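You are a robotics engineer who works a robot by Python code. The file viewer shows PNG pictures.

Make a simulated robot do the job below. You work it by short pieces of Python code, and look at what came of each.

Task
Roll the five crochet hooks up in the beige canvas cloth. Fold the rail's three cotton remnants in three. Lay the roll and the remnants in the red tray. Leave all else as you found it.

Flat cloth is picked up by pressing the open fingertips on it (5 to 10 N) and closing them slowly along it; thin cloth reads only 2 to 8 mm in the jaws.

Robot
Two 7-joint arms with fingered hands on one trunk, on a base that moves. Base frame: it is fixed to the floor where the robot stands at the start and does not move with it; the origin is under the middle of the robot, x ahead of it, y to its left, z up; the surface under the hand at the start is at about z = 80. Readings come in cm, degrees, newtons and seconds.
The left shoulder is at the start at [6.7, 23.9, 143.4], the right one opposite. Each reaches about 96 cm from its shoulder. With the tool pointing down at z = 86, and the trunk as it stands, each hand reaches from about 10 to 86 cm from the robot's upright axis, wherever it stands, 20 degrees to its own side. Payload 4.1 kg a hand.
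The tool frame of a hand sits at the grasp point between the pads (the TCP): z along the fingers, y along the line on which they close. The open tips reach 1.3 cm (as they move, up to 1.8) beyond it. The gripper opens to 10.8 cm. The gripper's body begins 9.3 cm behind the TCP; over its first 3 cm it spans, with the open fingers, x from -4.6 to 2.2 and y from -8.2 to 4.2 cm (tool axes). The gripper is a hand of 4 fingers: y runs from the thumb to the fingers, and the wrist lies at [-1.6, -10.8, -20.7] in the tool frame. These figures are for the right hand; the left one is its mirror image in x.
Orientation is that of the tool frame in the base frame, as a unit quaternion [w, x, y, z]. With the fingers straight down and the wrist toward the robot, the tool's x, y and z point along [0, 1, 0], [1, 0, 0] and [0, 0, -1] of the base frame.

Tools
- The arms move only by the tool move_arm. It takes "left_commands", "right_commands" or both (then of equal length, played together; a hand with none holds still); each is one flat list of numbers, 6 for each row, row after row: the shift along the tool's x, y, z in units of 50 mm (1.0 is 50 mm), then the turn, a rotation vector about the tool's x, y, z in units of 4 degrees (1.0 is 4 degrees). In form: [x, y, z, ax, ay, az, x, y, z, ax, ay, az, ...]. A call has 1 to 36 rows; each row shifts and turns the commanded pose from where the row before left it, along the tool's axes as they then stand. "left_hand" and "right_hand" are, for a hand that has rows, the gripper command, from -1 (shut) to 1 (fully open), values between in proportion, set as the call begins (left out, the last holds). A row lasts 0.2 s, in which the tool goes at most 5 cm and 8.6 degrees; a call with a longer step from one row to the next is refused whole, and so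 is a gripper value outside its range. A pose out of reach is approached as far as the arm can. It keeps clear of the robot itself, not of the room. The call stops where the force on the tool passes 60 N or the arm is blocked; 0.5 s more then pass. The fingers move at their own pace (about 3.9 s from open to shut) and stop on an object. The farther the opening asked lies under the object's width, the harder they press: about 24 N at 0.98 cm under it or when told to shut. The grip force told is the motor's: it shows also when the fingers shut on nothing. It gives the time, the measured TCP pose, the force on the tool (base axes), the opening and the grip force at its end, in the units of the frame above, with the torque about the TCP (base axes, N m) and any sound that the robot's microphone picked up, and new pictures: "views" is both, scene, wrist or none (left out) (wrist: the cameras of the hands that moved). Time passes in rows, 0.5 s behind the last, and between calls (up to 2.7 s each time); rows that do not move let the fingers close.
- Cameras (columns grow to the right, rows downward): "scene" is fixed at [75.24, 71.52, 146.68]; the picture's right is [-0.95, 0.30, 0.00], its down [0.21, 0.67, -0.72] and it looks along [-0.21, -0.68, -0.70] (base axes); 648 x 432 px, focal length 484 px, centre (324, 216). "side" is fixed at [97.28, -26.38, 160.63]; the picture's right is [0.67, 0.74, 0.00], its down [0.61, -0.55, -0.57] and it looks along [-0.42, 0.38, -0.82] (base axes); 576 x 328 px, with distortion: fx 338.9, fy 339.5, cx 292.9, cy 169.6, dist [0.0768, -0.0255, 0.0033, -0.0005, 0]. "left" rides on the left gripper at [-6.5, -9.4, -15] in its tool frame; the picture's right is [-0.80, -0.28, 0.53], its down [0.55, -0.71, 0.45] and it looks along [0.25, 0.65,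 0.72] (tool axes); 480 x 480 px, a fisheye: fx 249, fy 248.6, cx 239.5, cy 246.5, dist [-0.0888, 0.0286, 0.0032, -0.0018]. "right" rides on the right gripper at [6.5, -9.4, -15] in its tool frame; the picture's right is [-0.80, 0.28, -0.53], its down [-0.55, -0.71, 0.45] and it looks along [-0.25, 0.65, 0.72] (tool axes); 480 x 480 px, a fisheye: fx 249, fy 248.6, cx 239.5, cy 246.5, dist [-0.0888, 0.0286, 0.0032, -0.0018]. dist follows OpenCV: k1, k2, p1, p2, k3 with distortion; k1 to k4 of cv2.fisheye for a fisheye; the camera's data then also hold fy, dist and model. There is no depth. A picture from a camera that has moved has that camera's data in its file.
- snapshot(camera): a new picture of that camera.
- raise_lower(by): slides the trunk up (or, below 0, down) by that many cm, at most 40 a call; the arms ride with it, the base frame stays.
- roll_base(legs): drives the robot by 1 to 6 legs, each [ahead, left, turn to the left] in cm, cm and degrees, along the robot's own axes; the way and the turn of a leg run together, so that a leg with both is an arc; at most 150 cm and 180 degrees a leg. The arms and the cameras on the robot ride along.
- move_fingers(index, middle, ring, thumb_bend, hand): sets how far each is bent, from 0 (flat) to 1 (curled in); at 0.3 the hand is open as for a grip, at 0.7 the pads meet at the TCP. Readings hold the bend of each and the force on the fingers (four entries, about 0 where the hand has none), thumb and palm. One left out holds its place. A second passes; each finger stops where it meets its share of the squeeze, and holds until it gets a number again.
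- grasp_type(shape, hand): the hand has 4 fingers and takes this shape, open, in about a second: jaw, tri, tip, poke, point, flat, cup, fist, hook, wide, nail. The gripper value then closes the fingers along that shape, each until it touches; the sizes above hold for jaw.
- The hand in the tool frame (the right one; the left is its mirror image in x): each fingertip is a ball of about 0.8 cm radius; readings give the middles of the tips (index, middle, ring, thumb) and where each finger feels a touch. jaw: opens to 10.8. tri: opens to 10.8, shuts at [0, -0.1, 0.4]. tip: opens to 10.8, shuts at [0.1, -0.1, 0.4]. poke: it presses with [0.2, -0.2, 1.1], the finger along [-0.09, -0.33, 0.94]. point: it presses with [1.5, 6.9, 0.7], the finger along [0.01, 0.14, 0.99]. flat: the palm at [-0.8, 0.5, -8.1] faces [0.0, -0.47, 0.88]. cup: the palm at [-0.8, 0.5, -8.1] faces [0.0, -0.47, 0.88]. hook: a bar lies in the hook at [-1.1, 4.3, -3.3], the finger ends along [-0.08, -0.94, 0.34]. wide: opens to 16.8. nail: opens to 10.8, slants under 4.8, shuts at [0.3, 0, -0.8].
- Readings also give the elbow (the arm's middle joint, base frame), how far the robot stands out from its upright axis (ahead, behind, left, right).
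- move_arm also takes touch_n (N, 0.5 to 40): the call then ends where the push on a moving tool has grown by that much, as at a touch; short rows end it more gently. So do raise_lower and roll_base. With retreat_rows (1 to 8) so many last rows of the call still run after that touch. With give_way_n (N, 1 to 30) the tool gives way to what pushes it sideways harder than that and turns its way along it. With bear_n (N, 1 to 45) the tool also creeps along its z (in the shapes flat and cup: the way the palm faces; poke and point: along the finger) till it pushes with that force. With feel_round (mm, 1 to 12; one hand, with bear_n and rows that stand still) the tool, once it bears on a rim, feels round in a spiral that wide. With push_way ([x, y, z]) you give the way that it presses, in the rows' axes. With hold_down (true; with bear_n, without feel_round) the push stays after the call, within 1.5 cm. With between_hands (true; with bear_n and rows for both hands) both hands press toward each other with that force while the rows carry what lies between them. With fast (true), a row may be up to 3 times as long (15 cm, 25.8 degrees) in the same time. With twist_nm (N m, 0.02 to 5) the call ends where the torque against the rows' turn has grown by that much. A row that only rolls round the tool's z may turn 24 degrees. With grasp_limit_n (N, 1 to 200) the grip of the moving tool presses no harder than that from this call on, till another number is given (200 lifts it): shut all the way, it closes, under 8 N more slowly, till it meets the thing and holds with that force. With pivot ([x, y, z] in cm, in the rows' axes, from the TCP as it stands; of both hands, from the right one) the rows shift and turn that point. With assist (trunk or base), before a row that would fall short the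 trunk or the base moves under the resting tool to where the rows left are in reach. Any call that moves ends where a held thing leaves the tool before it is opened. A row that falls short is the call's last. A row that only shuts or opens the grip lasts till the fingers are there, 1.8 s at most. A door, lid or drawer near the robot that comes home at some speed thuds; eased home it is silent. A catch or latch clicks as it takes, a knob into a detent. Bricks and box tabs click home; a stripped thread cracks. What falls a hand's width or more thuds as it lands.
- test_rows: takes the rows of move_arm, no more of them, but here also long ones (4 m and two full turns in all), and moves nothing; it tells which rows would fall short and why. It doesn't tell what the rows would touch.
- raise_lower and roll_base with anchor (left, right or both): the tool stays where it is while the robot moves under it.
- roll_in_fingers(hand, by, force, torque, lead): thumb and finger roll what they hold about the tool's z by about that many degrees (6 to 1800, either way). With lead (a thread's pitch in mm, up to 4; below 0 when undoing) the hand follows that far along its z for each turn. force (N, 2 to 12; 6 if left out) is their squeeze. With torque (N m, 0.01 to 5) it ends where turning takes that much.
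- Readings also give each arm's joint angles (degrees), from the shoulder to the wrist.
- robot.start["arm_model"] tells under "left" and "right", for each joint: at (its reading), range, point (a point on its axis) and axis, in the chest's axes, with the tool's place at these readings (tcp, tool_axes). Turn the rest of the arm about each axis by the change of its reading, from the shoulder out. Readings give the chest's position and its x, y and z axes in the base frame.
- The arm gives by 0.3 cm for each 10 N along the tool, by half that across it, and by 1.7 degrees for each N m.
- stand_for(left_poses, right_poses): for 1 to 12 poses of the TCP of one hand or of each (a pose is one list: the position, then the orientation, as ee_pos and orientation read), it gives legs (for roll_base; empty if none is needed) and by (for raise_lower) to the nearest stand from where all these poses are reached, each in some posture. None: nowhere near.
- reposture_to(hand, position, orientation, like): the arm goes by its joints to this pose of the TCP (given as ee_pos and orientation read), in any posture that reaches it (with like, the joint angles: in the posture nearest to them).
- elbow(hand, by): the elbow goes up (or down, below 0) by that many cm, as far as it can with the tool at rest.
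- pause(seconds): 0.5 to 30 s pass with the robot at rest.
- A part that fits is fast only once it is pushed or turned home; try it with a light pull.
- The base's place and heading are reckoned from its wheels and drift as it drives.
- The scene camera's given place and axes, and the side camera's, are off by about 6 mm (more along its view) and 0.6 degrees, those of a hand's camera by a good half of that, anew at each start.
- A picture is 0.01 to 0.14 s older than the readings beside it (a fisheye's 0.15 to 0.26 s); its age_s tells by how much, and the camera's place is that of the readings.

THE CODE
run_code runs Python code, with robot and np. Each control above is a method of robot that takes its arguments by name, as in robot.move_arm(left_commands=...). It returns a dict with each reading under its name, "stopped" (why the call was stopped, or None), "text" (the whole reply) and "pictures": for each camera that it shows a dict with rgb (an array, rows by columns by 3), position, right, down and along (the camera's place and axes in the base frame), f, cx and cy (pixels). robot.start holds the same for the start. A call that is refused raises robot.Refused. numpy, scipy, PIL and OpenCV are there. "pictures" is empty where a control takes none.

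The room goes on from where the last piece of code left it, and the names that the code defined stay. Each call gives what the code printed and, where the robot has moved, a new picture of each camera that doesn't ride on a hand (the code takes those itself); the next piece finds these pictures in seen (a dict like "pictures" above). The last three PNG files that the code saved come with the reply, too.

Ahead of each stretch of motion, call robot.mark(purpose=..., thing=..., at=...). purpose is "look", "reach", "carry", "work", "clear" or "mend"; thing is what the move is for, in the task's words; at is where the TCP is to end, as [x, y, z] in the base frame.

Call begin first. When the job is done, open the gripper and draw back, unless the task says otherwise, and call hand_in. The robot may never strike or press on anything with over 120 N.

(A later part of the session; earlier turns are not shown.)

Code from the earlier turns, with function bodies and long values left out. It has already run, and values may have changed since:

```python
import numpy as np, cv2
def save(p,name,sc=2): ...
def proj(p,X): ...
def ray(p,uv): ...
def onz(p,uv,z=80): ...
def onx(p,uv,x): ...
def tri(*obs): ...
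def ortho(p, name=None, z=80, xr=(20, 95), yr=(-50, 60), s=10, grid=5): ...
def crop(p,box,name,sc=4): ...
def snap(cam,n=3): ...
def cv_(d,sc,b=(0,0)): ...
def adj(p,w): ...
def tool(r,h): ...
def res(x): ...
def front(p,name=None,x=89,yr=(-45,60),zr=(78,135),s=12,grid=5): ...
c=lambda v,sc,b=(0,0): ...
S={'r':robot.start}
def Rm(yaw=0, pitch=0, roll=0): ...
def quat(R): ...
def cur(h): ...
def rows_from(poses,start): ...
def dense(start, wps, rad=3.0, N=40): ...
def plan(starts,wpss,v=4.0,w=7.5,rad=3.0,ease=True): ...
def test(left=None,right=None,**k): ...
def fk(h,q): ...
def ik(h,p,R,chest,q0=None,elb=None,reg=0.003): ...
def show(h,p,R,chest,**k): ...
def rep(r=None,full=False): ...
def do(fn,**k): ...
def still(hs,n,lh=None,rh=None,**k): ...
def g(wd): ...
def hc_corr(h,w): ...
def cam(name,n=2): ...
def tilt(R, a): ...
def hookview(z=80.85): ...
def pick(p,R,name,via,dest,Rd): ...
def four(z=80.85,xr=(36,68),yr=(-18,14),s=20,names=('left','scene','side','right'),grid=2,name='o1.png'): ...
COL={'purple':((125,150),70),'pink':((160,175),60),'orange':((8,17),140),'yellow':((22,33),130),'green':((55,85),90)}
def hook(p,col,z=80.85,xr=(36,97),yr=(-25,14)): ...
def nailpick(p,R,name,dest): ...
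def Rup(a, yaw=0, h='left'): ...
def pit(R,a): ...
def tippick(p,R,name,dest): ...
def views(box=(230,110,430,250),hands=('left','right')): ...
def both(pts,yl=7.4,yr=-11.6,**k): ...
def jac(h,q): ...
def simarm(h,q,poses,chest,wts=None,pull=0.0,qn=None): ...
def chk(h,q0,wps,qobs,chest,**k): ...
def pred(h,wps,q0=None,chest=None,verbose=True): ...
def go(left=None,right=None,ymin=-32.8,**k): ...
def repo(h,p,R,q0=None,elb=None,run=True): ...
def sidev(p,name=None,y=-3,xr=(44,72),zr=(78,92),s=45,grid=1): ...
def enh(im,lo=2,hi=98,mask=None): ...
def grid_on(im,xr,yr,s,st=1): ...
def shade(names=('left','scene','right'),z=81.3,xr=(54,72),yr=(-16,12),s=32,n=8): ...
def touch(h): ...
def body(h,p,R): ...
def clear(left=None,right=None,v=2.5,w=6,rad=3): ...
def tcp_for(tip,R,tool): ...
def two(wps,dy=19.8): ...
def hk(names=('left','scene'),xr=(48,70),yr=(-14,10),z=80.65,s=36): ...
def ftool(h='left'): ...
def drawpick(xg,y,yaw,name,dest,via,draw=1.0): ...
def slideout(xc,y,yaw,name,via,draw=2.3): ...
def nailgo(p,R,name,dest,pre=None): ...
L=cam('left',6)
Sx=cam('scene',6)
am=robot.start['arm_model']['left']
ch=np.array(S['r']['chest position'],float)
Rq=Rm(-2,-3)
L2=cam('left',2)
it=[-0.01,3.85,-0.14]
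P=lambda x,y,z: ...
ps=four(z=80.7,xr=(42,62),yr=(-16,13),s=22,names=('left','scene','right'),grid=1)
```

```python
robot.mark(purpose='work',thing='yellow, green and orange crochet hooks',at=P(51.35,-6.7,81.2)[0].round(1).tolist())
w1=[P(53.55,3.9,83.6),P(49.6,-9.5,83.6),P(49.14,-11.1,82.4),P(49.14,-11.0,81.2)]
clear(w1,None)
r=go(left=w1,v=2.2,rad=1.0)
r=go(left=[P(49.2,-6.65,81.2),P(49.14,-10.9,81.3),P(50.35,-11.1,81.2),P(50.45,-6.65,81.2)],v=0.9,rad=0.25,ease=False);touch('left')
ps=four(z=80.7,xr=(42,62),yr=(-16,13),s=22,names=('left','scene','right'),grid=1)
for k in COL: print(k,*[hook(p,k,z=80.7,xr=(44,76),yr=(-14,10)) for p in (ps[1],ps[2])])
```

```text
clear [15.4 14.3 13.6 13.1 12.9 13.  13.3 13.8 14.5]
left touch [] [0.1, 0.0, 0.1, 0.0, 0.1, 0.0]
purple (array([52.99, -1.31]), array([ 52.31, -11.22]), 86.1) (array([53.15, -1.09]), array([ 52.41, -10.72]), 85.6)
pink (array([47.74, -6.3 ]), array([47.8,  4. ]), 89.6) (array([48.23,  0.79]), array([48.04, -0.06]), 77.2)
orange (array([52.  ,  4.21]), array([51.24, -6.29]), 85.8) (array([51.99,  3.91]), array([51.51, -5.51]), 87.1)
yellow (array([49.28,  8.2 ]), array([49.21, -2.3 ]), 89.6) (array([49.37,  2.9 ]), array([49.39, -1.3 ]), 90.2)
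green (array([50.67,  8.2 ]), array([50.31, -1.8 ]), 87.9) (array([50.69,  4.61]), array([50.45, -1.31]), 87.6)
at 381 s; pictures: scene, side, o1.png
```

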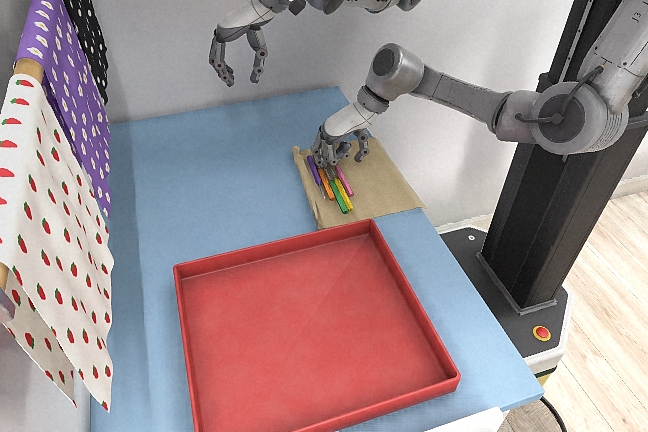

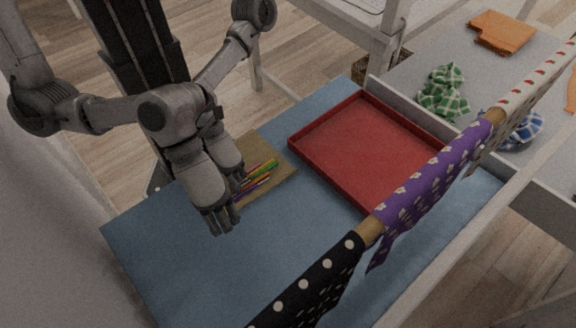

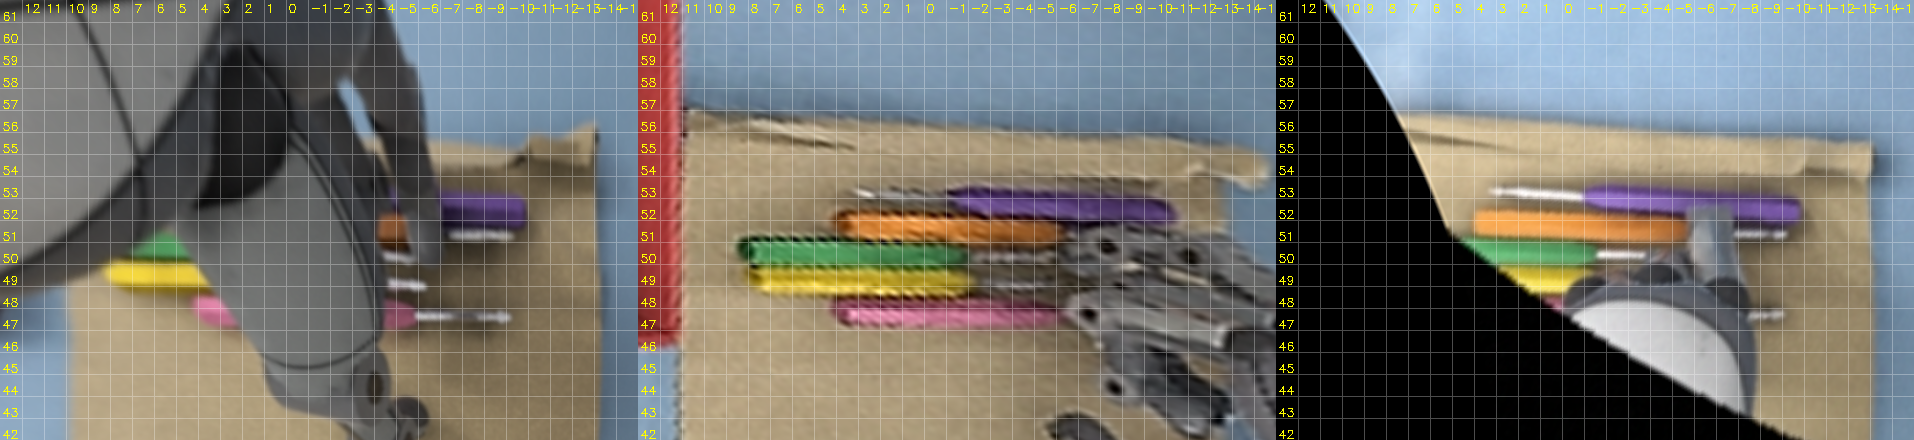

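```python
r=go(left=[P(50.2,-10.9,81.3),P(51.0,-11.2,81.2),P(51.05,-9.8,81.2),P(51.35,-6.7,81.2)],v=0.9,rad=0.25,ease=False);touch('left')
robot.mark(purpose='reach',thing='pink crochet hook',at=[46.4,-2.0,81.1])
Rk=Rm(-1,0)
r=go(left=[P(51.3,-6.9,83.4),([46.45,-2.0,83.2],Rk)],lh=g(2.4),v=1.0,rad=1.0,hold=3);rep(full=True)
ps=four(z=80.7,xr=(42,62),yr=(-16,13),s=22,names=('left','scene','right'),grid=1)
for k in COL: print(k,*[hook(p,k,z=80.7,xr=(44,76),yr=(-14,10)) for p in ps])
```

```text
left touch [] [0.1, 0.0, 0.0, 0.0, 0.0, 0.0]
t 386.1 stopped: None | base [1.98, -0.21, -0.4] chest [2.17, -0.14, 143.38] out [68.0, 29.0, 37.0, 38.0]
  left [46.47 -2.05 83.21] F [1.1, 2.2, -0.2] w 2.49 gf 0.0 ff [0.0, 0.1, 0.0, 0.0, 0.0, 0.0] elb [20.4, 29.6, 107.1] q [15.2, 13.9, -71.9, 92.0, -18.3, -74.5, 80.2]
     tips [[48.38, -2.29, 83.99], [46.11, -1.26, 88.3], [45.77, 0.61, 89.15], [44.37, -1.98, 84.06]] tool [[-0.2, 1.91, -0.78], [0.8, -0.38, -5.09], [2.67, -0.76, -5.93], [0.03, -2.1, -0.85]] [0.7, 0.93, 0.95, 0.3]
  right [ 63.96 -16.35  99.  ] F [0.7, -0.9, -0.4] w 2.95 gf 0.0 ff [0.1, 0.0, 0.0, 0.0, 0.0, 0.0] elb [23.6, -30.6, 108.4] q [17.8, 13.5, -30.8, 102.3, -7.4, -82.1, 47.3]
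     tips [[66.4, -15.86, 98.77], [66.03, -17.7, 98.66], [65.78, -19.48, 99.02], [61.61, -15.99, 98.63]] tool [[0.92, 2.3, 0.33], [-0.96, 2.26, 0.43], [-2.75, 2.35, 0.06], [-0.07, -2.39, 0.27]] [0.59, 0.59, 0.59, 0.59]
purple (array([53.07, -1.37]), array([ 52.49, -10.69]), 86.4) (array([52.99, -1.18]), array([ 52.47, -11.11]), 87.0) (array([53.11, -0.89]), array([ 52.52, -10.52]), 86.5)
pink (array([47.9 ,  0.31]), array([47.76, -5.91]), 88.6) (array([47.77, -4.8 ]), array([47.78,  4.  ]), 89.9) (array([47.88, -2.1 ]), array([47.84, -5.8 ]), 89.5)
orange (array([52.62,  0.84]), array([51.37,  0.51]), 14.9) (array([51.78, -2.1 ]), array([51.91,  8.4 ]), 89.3) (array([51.92,  5.6 ]), array([52.01, -1.5 ]), 90.7)
yellow (array([49.54,  0.72]), array([49.22, -1.94]), 83.2) (array([49.23,  8.2 ]), array([49.2, -2.3]), 89.8) (array([49.58,  2.32]), array([49.66,  2.91]), 81.9)
green (array([51.11,  0.57]), array([50.15,  0.25]), 18.6) (array([50.52,  8.21]), array([50.38, -1.8 ]), 89.2) (array([50.61,  4.5 ]), array([50.55,  0.6 ]), 89.0)
at 386 s; pictures: scene, side, o1.png
```

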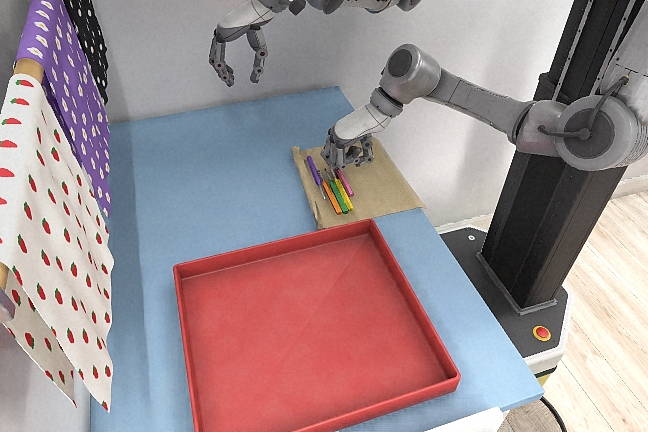

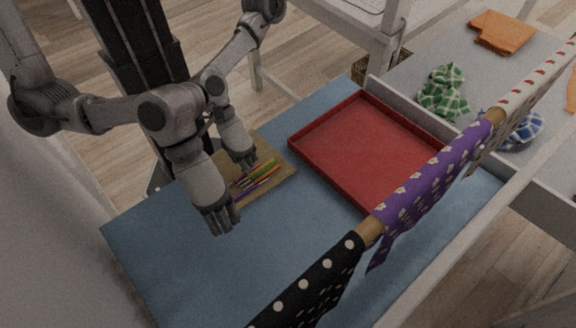

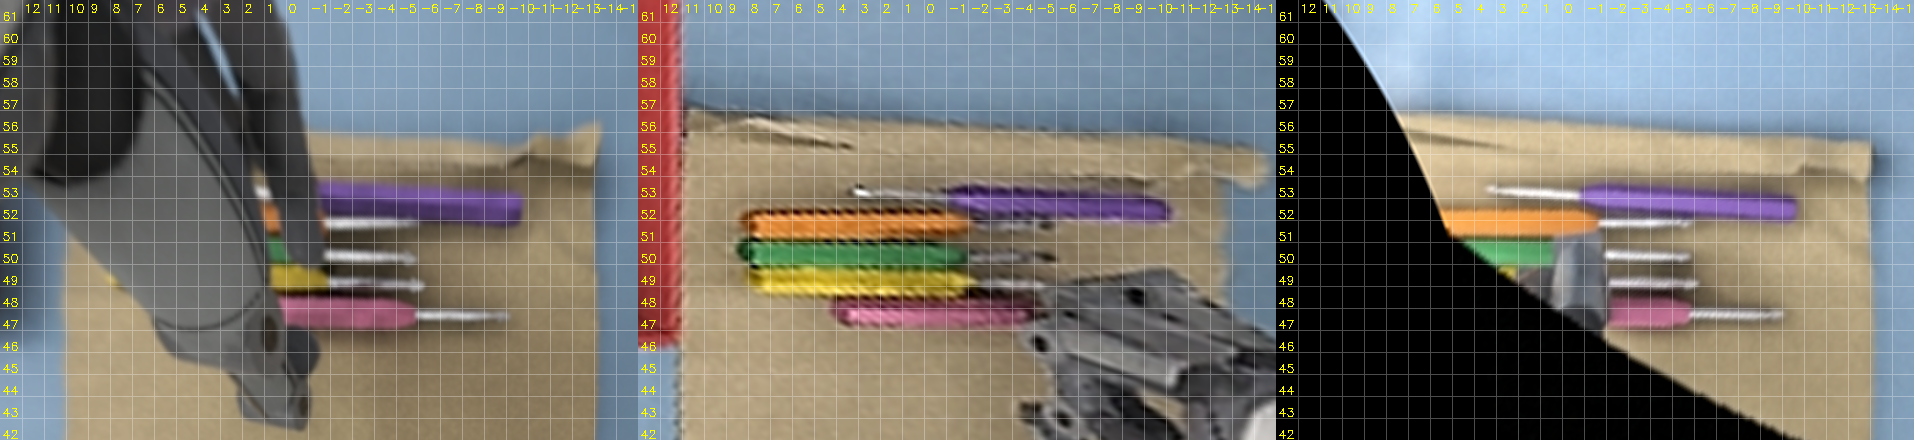

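```python
robot.mark(purpose='work',thing='pink crochet hook',at=[44.8,-2.1,80.9])
r=go(left=[([46.9,-2.1,82],Rk),([46.9,-2.1,80.92],Rk),([44.8,-2.1,80.88],Rk)],v=0.7,rad=0.25);touch('left')
ps=four(z=80.7,xr=(40,60),yr=(-16,13),s=22,names=('left','scene','right'),grid=1)
print(*[hook(p,'pink',z=80.7,xr=(40,76),yr=(-14,10)) for p in ps])
SP=[([45,-2,83.5],Rm(-8,0))]+[([45+6*t,-2-3*t,83.6],Rm(-180*t,-15*min(1,2*t))) for t in (0.2,0.4,0.6,0.8,1.0)]
RW=[([62,-23,101],Rm(-8,4))]
clear(SP,RW);pred('left',SP);pred('right',RW);print(test(SP,RW)['text'])
```

```text
left touch [] [0.1, 0.1, 0.0, 0.0, 0.0, 0.0]
(array([45.98, -0.45]), array([45.21, -5.65]), 81.5) (array([46.58,  4.12]), array([45.71, -1.55]), 81.2) (array([46.18, -2.79]), array([45.12, -5.55]), 69.0)
Traceback (most recent call last):
  File "code133", line 8, in <module>
    clear(SP,RW);pred('left',SP);pred('right',RW);print(test(SP,RW)['text'])
    ~~~~~^^^^^^^
  File "code82", line 7, in clear
    if left and right: a,b=plan([sl,sr],[left,right],v=v,w=w,rad=rad)
                           ~~~~^^^^^^^^^^^^^^^^^^^^^^^^^^^^^^^^^^^^^^
  File "code7", line 33, in plan
    cost=np.max([[max(np.linalg.norm(d[i+1][0]-d[i][0])/v,np.degrees((d[i][1].inv()*d[i+1][1]).magnitude())/w) for i in range(len(d)-1)] for d in ds],0)+1e-9
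         ~~~~~~^^^^^^^^^^^^^^^^^^^^^^^^^^^^^^^^^^^^^^^^^^^^^^^^^^^^^^^^^^^^^^^^^^^^^^^^^^^^^^^^^^^^^^^^^^^^^^^^^^^^^^^^^^^^^^^^^^^^^^^^^^^^^^^^^^^^^^^^^
ValueError: setting an array element with a sequence. The requested array has an inhomogeneous shape after 1 dimensions. The detected shape was (2,) + inhomogeneous part.
at 388 s; pictures: scene, side, o1.png
```

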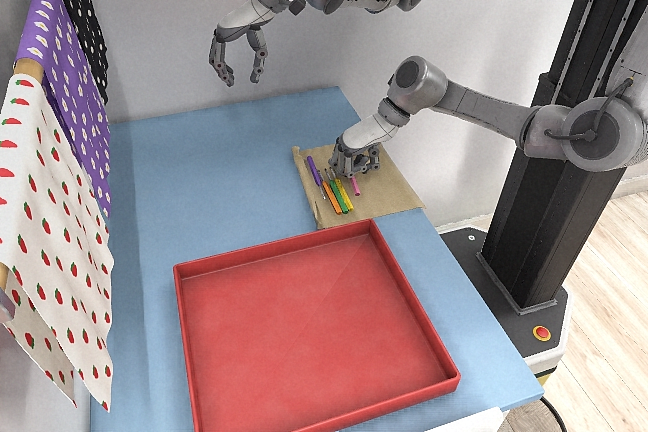

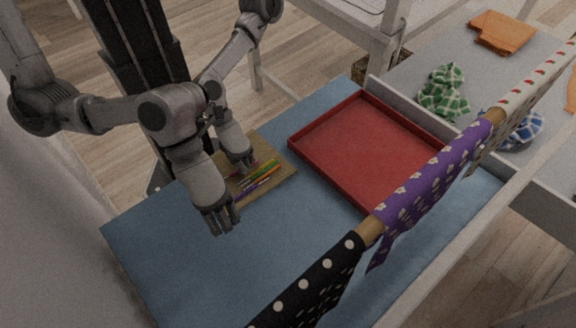

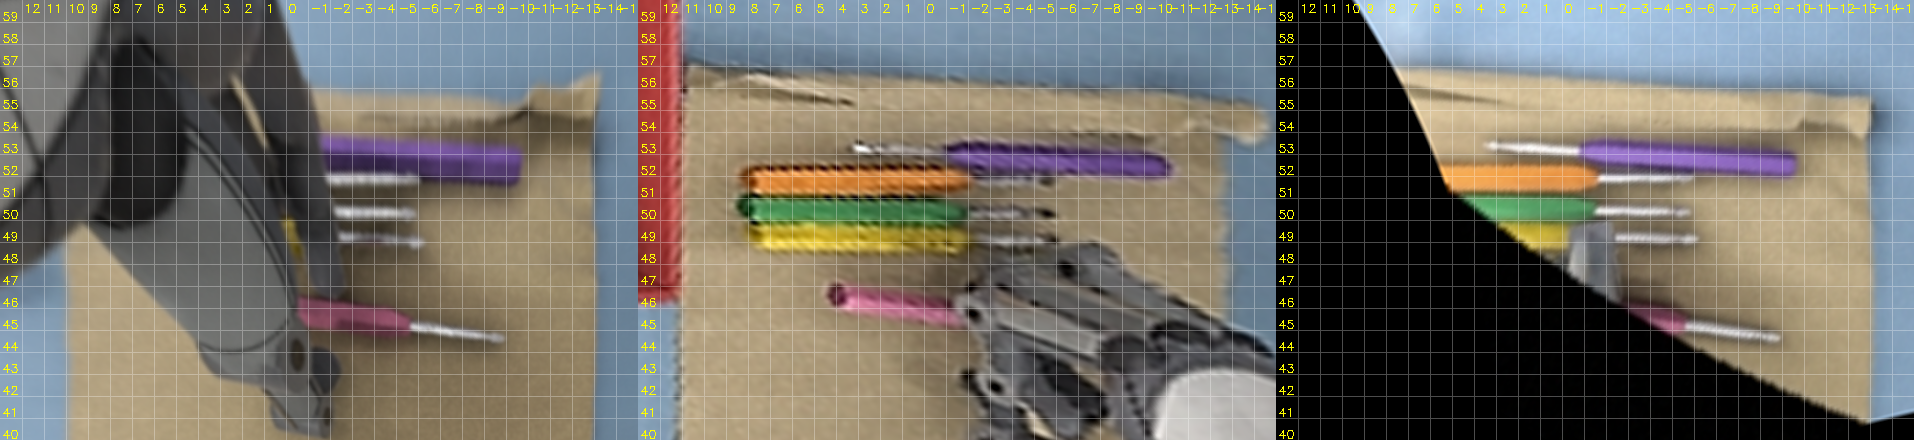

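```python
SP=[([45.7,-1.4,83.3],Rm(-8,0))]+[([45.7+5.3*t,-1.4-3.9*t,83.6],Rm(-8-172*t,-15*min(1,2*t))) for t in (0.2,0.4,0.6,0.8,1.0)]
p0,R0_=cur('right');p1=np.array([63,-24,101.])
RW=[(p0+(p1-p0)*t,Rm(-10-8*t,2)) for t in (0.15,0.4,0.6,0.8,0.95,1.0)]
clear(SP,RW);pred('left',SP);pred('right',RW);print(test(SP,RW)['text'])
```

```text
clear [17.8 17.2 16.9 16.6 16.3 15.9 15.5 15.1 14.6 14.  13.5 12.9 12.4 11.8
 11.3 10.9 10.4 10.   9.5  9.1  8.7  8.4  8.   7.6  7.2  6.8  6.4  6.
  5.6  5.1  4.7  4.6]
left q [  69.    5. -107.   68.  102.  -59. -109.] elbow [ 45.   17.1 128.4] elbow y range 17.1 35.7 zmin 107.0 wrist y -6.9 4.8 zmin 102.4
right q [ 16.  18. -24. 107.  -6. -86.  48.] elbow [ 22.5 -33.7 108.7] elbow y range -33.7 -31.0 zmin 108.5 wrist y -22.0 -16.6 zmin 119.6
every row is in reach
left fingertips at the last pose, as now bent (base frame): [[48.9, -5.1, 83.9], [50.0, -6.3, 88.6], [50.2, -8.1, 89.5], [52.8, -5.4, 85.0]]
right fingertips at the last pose, as now bent (base frame): [[65.5, -23.9, 100.8], [64.9, -25.7, 100.8], [64.4, -27.3, 101.2], [60.7, -23.4, 100.7]]
at 388 s; pictures: scene, side
```

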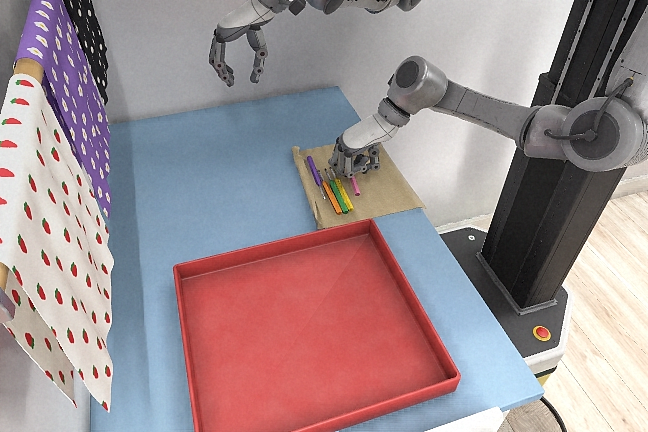

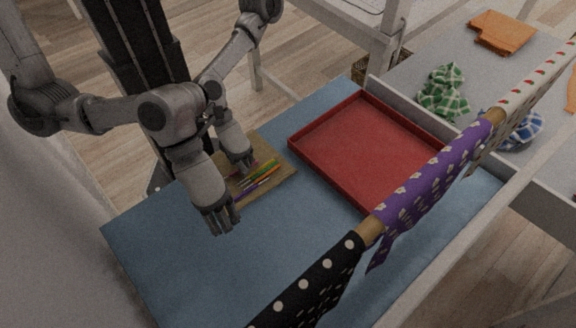

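```python
import io,contextlib
for p1,yw,pt in (([70,-24,100],-22,8),([68,-24,99],-28,4),([72,-22,100],-15,10),([66,-26,100],-35,2)):
    p1=np.array(p1,float)
    RW=[(p0+(p1-p0)*t,Rm(-10+(yw+10)*t,2+(pt-2)*t)) for t in (0.15,0.4,0.6,0.8,0.95,1.0)]
    with contextlib.redirect_stdout(io.StringIO()): cl=clear(SP,RW)
    print(p1,yw,pt,round(cl,1),end=' ');pred('right',RW)
```

```text
[ 70. -24. 100.] -22 8 3.8 right q [ 22.  16. -25.  93. -12. -77.  54.] elbow [ 26.4 -31.9 109.9] elbow y range -31.9 -30.8 zmin 108.7 wrist y -20.4 -16.4 zmin 119.0
[ 68. -24.  99.] -28 4 3.5 right q [ 21.  14. -24.  93. -13. -83.  57.] elbow [ 26.  -30.6 109.5] elbow y range -30.7 -30.6 zmin 108.6 wrist y -19.7 -16.3 zmin 118.9
[ 72. -22. 100.] -15 10 3.2 right q [ 23.  16. -27.  90. -10. -71.  51.] elbow [ 27.4 -32.  110.5] elbow y range -32.0 -30.8 zmin 108.7 wrist y -19.9 -16.3 zmin 118.5
[ 66. -26. 100.] -35 2 5.2 right q [ 20.  13. -22.  96. -14. -90.  59.] elbow [ 25.4 -30.5 109.2] elbow y range -30.6 -30.5 zmin 108.5 wrist y -20.7 -16.3 zmin 119.5
at 388 s; pictures: none, as the robot has not moved
```

```python
robot.mark(purpose='reach',thing='pink crochet hook',at=[45.7,-1.4,80.3])
Rk=Rm(-8,0)
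r=go(left=[([45.6,-1.45,81.0],Rk),([45.7,-1.4,80.3],Rk)],v=0.5,w=4,rad=0.3);touch('left')
r=still(['left'],1,lh=-1,grasp_limit_n=5);touch('left');print(r['left_grip_width'],cur('left')[0])
robot.mark(purpose='carry',thing='pink crochet hook',at=[51,-5.3,81.4])
r=go(left=[([45.7,-1.4,82.3],Rk)],v=0.8,ease=False);touch('left');print(r['left_grip_width'])
Sx,pp=views(box=(270,120,440,240))
```

```text
left touch [] [0.0, 0.0, 0.0, 0.0, 0.0, 0.0]
   > left_touch: [[-0.33, 0.44, -0.56], -, -, [-0.05, -0.65, -0.55]]
left touch [('idx', [46.06, -1.78, 80.92]), ('thumb', [45.02, -1.35, 80.91])] [3.5, 0.1, 0.0, 0.0, 3.9, 0.0]
0.77 [45.67 -1.39 80.36]
   > left_touch: [[-0.2, 0.5, -0.49], -, -, [0.0, -0.76, -0.41]]
left touch [('idx', [46.17, -1.67, 82.81]), ('thumb', [44.95, -1.29, 82.73])] [4.4, 0.1, 0.0, 0.1, 4.3, 0.1]
0.51
at 392 s; pictures: scene, side, c1.png, l.png
```

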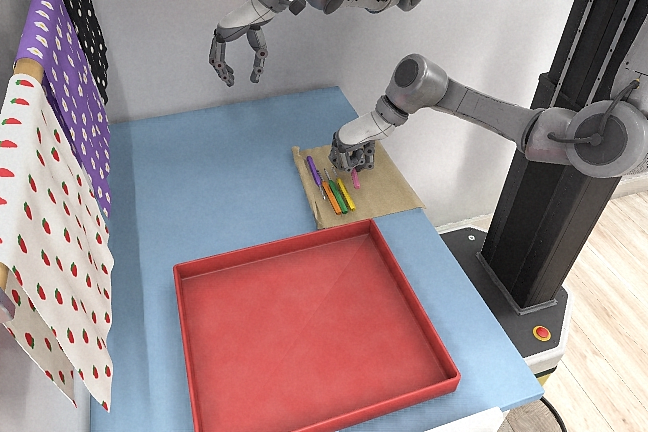

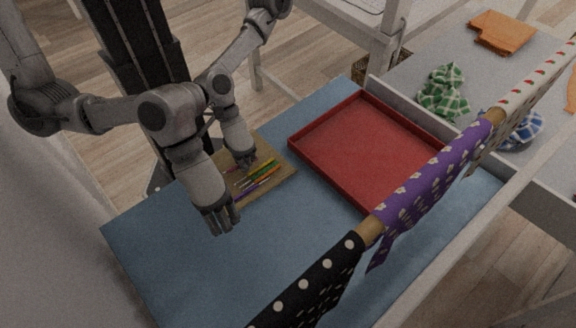

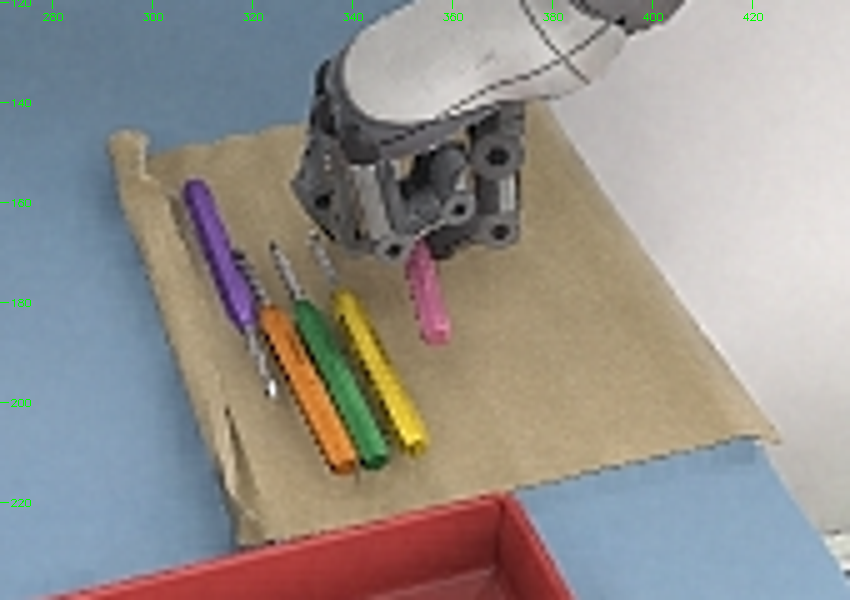

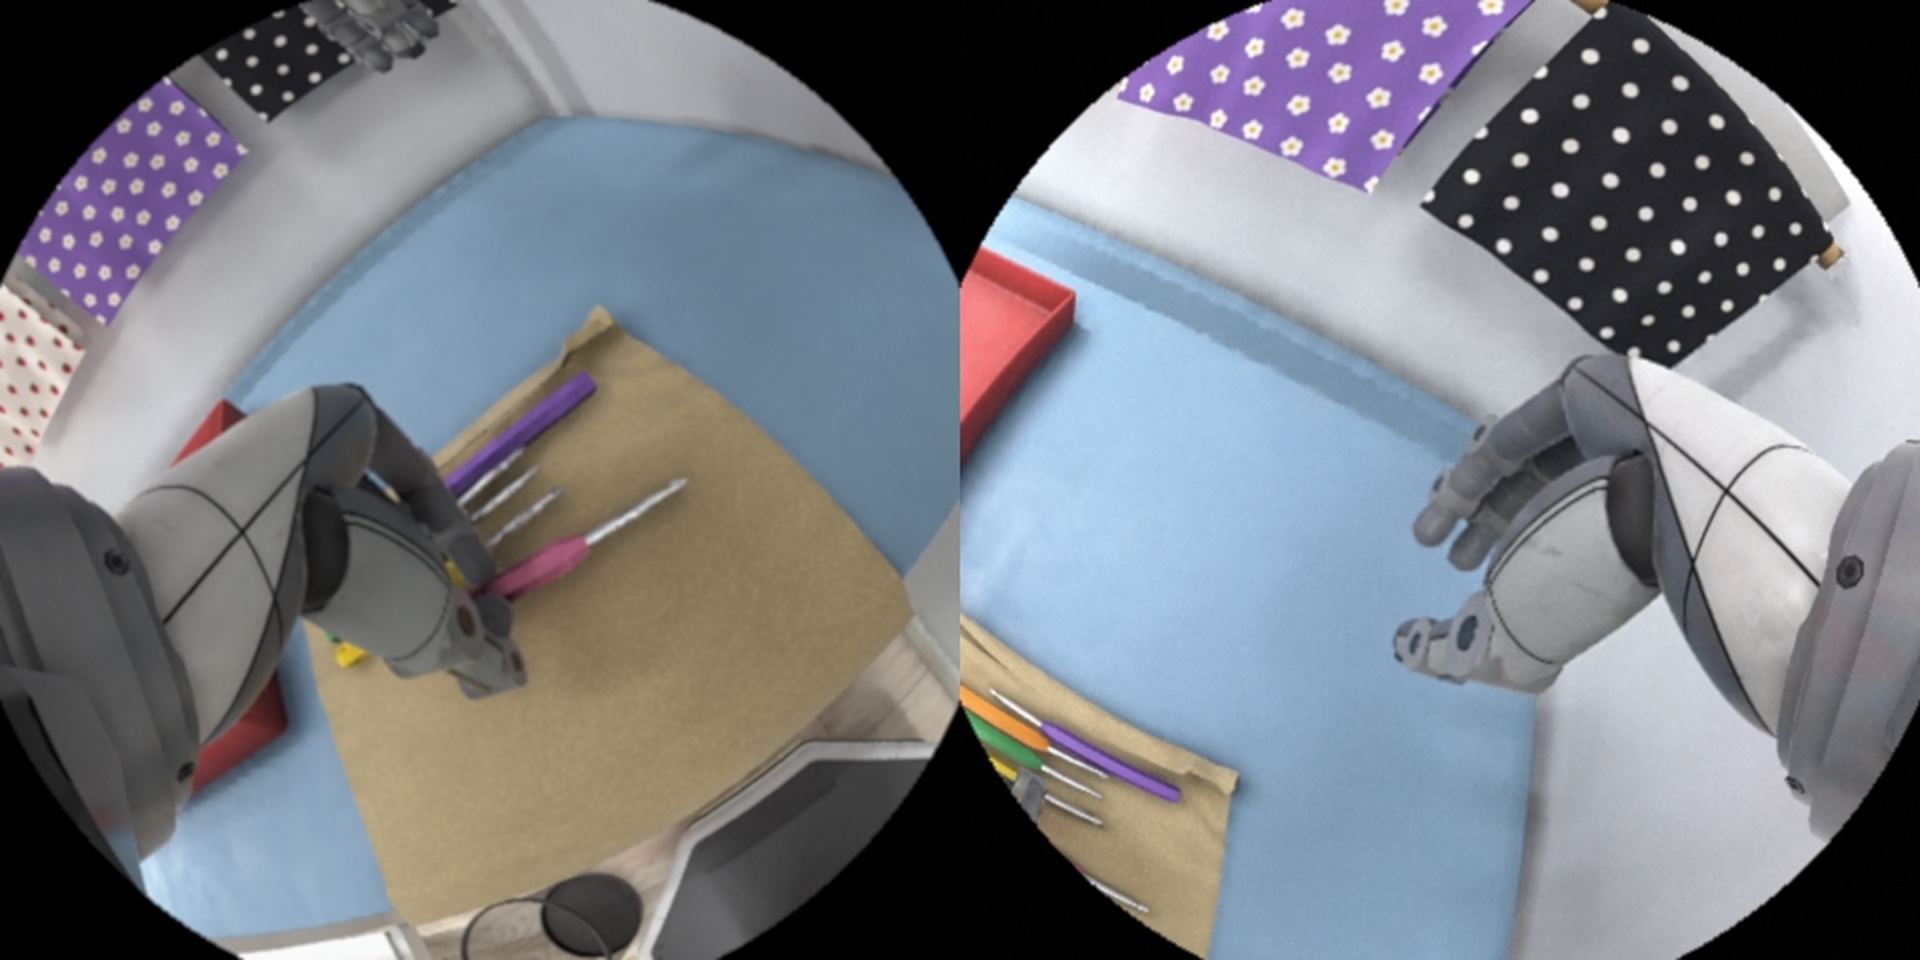

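```python
SP=[([45.7,-1.4,82.8],Rm(-14,0))]+[([45.7+5.3*t,-1.4-3.9*t,83.1],Rm(-8-172*t,-15*min(1,2*t))) for t in (0.2,0.4,0.6,0.8,1.0)]
p0,R0_=cur('right');p1=np.array([66,-26,100.])
RW=[(p0+(p1-p0)*t,Rm(-10-25*t,2)) for t in (0.05,0.3,0.55,0.8,0.95,1.0)]
r=go(left=SP,right=RW,v=3,w=7.5,rad=1);rep(full=True);touch('left')
ps=four(z=83.4,xr=(42,62),yr=(-16,13),s=22,names=('left','scene','right'),grid=1)
print(*[hook(p,'pink',z=83.5,xr=(40,76),yr=(-14,10)) for p in ps])
save(ps[0]['rgb'],'l.png',2)
```

```text
> left_touch: [[-0.18, 0.55, -0.53], -, -, [-0.15, -0.61, -0.38]]
t 398.2 stopped: None | base [1.98, -0.21, -0.4] chest [2.34, -0.23, 143.4] out [70.0, 29.0, 31.0, 37.0]
  left [51.02 -5.34 83.05] F [0.0, 2.9, -0.9] w 0.51 gf 5.5 ff [4.3, 0.0, 0.0, 0.0, 4.2, 0.0] elb [45.0, 17.1, 128.3] q [69.3, 5.4, -107.3, 68.8, 102.3, -58.5, -108.7]
     tips [[49.89, -5.02, 83.48], [49.71, -6.24, 89.13], [49.85, -8.06, 89.93], [51.99, -5.25, 84.29]] tool [[-0.32, 0.98, -0.7], [0.9, -0.28, -6.21], [2.72, -0.62, -6.95], [-0.09, -1.25, -0.95]] [0.73, 1.0, 1.0, 0.29]
  right [ 66.01 -26.04 100.08] F [0.1, 1.5, -1.4] w 2.95 gf 0.0 ff [0.0, 0.0, 0.0, 0.1, 0.0, 0.1] elb [25.1, -30.2, 109.1] q [19.9, 12.4, -21.2, 96.8, -14.6, -90.0, 58.4]
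     tips [[68.43, -26.61, 99.82], [67.32, -28.13, 99.72], [66.36, -29.64, 100.09], [64.02, -24.73, 99.74]] tool [[0.92, 2.3, 0.33], [-0.96, 2.26, 0.43], [-2.75, 2.35, 0.06], [-0.07, -2.39, 0.27]] [0.59, 0.59, 0.59, 0.59]
left touch [('idx', [50.35, -5.16, 83.42]), ('thumb', [51.51, -5.19, 83.57])] [4.3, 0.0, 0.0, 0.0, 4.2, 0.0]
(array([51.38, -0.88]), array([50.85, -5.83]), 84.0) (array([51.35, -0.59]), array([50.86, -9.61]), 86.9) (array([51.81, -9.83]), array([ 50.75, -10.69]), 39.0)
at 398 s; pictures: scene, side, o1.png, l.png
```

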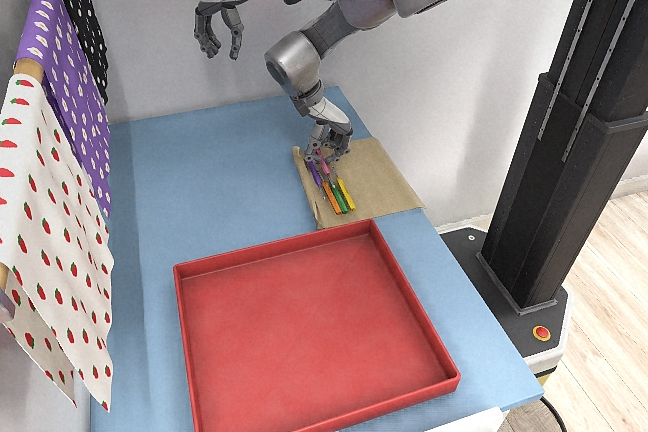

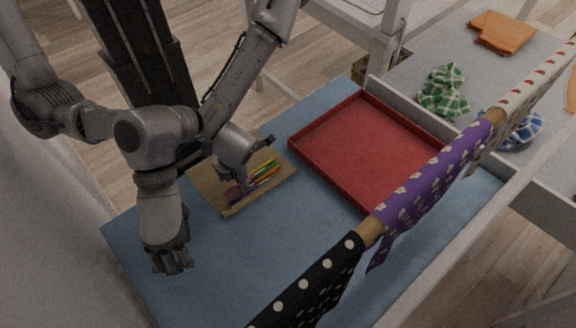

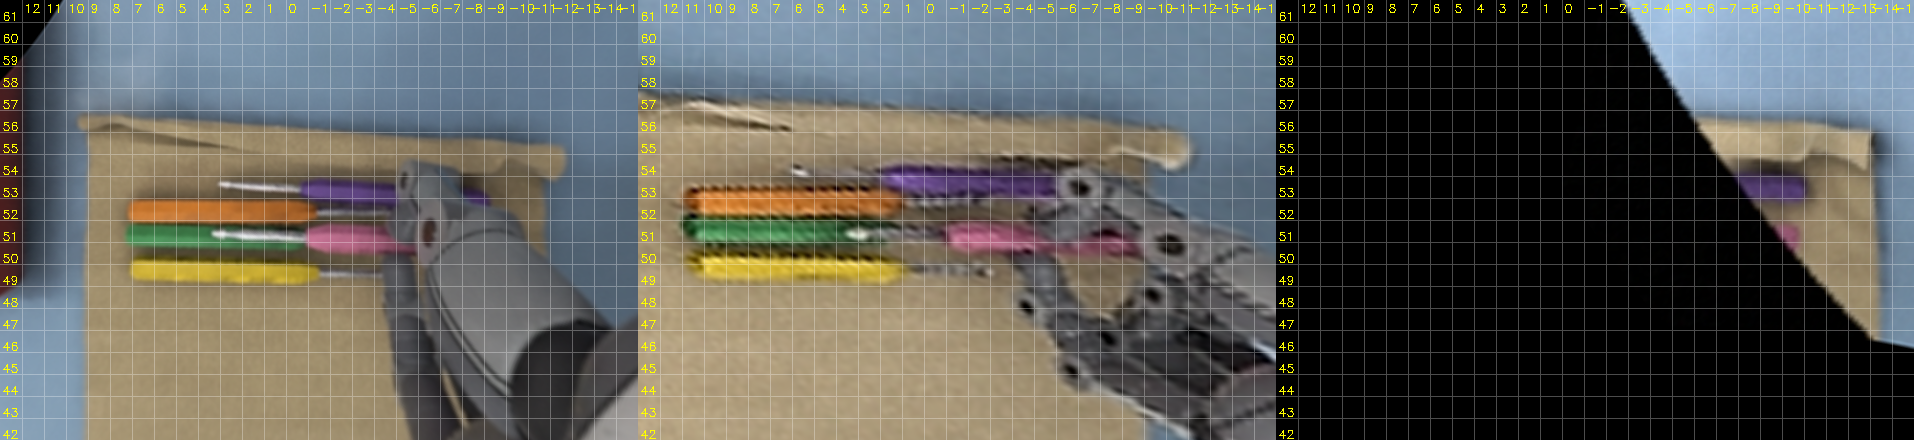

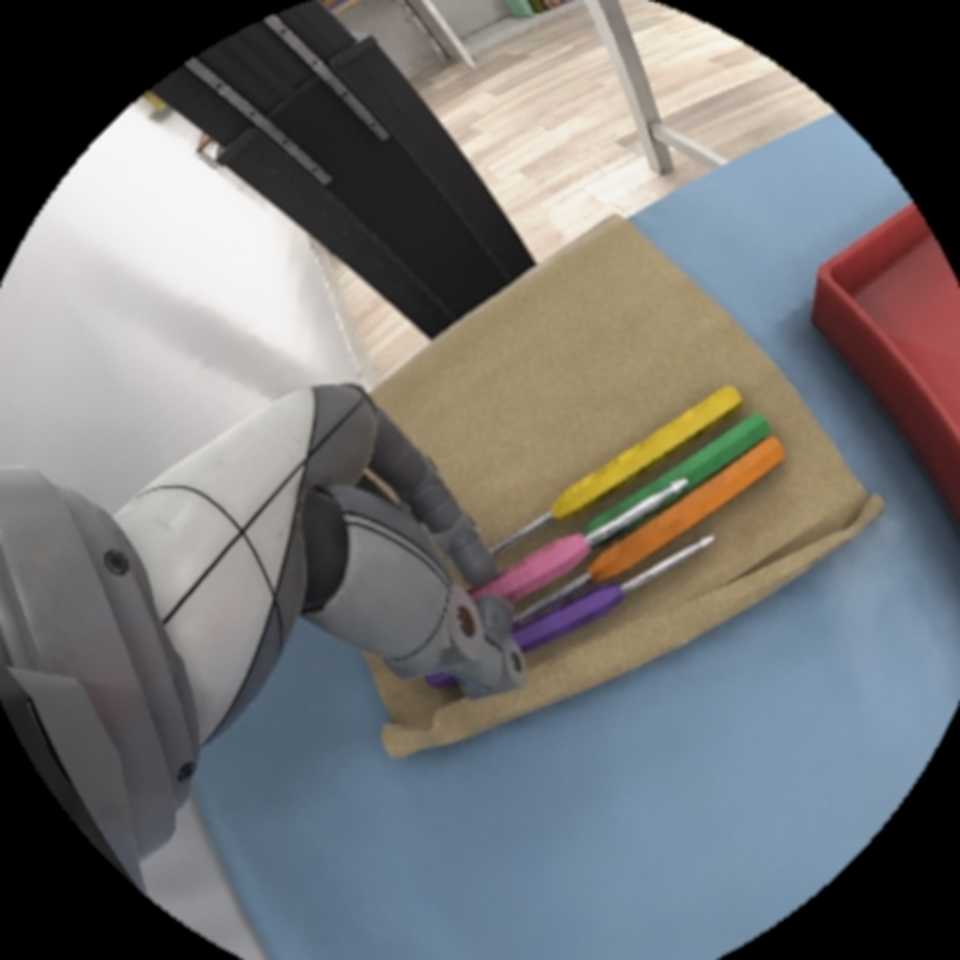

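```python
Lq=cam('left',4);crop(Lq,(330,220,460,320),'c2.png',9)
r=go(left=[([50.95,-5.6,81.35],Rm(-179,-15))],v=0.8);touch('left')
r=still(['left'],1,lh=g(1.8))
robot.mark(purpose='clear',thing='pink crochet hook',at=[55,8.5,87])
SB=[([51,-5.5,84.5],Rm(-176,-15))]+[([51+3.5*t,-5.5+14*t,85.5+2*t],Rm(-179*(1-t),-15*min(1,2*(1-t)))) for t in (0.2,0.4,0.6,0.8,1.0)]
r=go(left=SB,v=3,w=8.3,rad=1);rep()
ps=four(z=80.7,xr=(42,62),yr=(-16,13),s=22,names=('left','scene','side'),grid=1)
for k in COL: print(k,*[hook(p,k,z=80.7,xr=(44,76),yr=(-14,10)) for p in ps[:2]])
L3=ps[0];crop(L3,(200,170,460,370),'c1.png',6)
```

```text
> left_touch: [[-0.2, 0.54, -0.45], -, -, [-0.03, -0.59, -0.43]]
left touch [('idx', [50.37, -5.39, 81.62]), ('thumb', [51.47, -5.54, 81.9])] [4.4, 0.1, 0.1, 0.0, 4.2, 0.1]
t 406.5 stopped: None | base [1.98, -0.21, -0.4] chest [2.24, -0.08, 143.36] out [70.0, 29.0, 47.0, 37.0]
  left [54.45  8.56 87.56] F [1.4, 0.1, -0.3] w 1.69 gf 0.1 ff [0.0, 0.0, 0.1, 0.0, 0.1, 0.1] elb [27.8, 39.8, 113.7] q [27.0, 31.5, -73.9, 101.2, -3.7, -71.3, 85.2]
  right [ 66.01 -25.93 100.11] F [-1.6, -1.6, -0.6] w 2.95 gf 0.0 ff [0.1, 0.0, 0.0, 0.1, 0.0, 0.0] elb [25.2, -30.2, 109.0] q [20.0, 12.4, -21.1, 96.7, -14.5, -90.0, 58.3]
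purple (array([53.15, -1.08]), array([ 52.56, -10.9 ]), 86.6) None
pink (array([ 51.23, -11.  ]), array([51.24, -1.1 ]), 90.0) (array([50.68, -5.11]), array([51.04, -3.05]), 80.0)
orange (array([52.19, -1.8 ]), array([52.25,  8.  ]), 89.7) (array([51.99,  1.09]), array([52.08,  8.3 ]), 89.3)
yellow (array([48.94,  8.01]), array([48.6 , -2.01]), 88.1) (array([48.86,  8.22]), array([48.55,  1.19]), 87.5)
green (array([50.56,  8.1 ]), array([49.93, -1.52]), 86.3) (array([50.49,  8.21]), array([50.01,  1.96]), 85.6)
at 407 s; pictures: scene, side, c2.png, o1.png, c1.png
```

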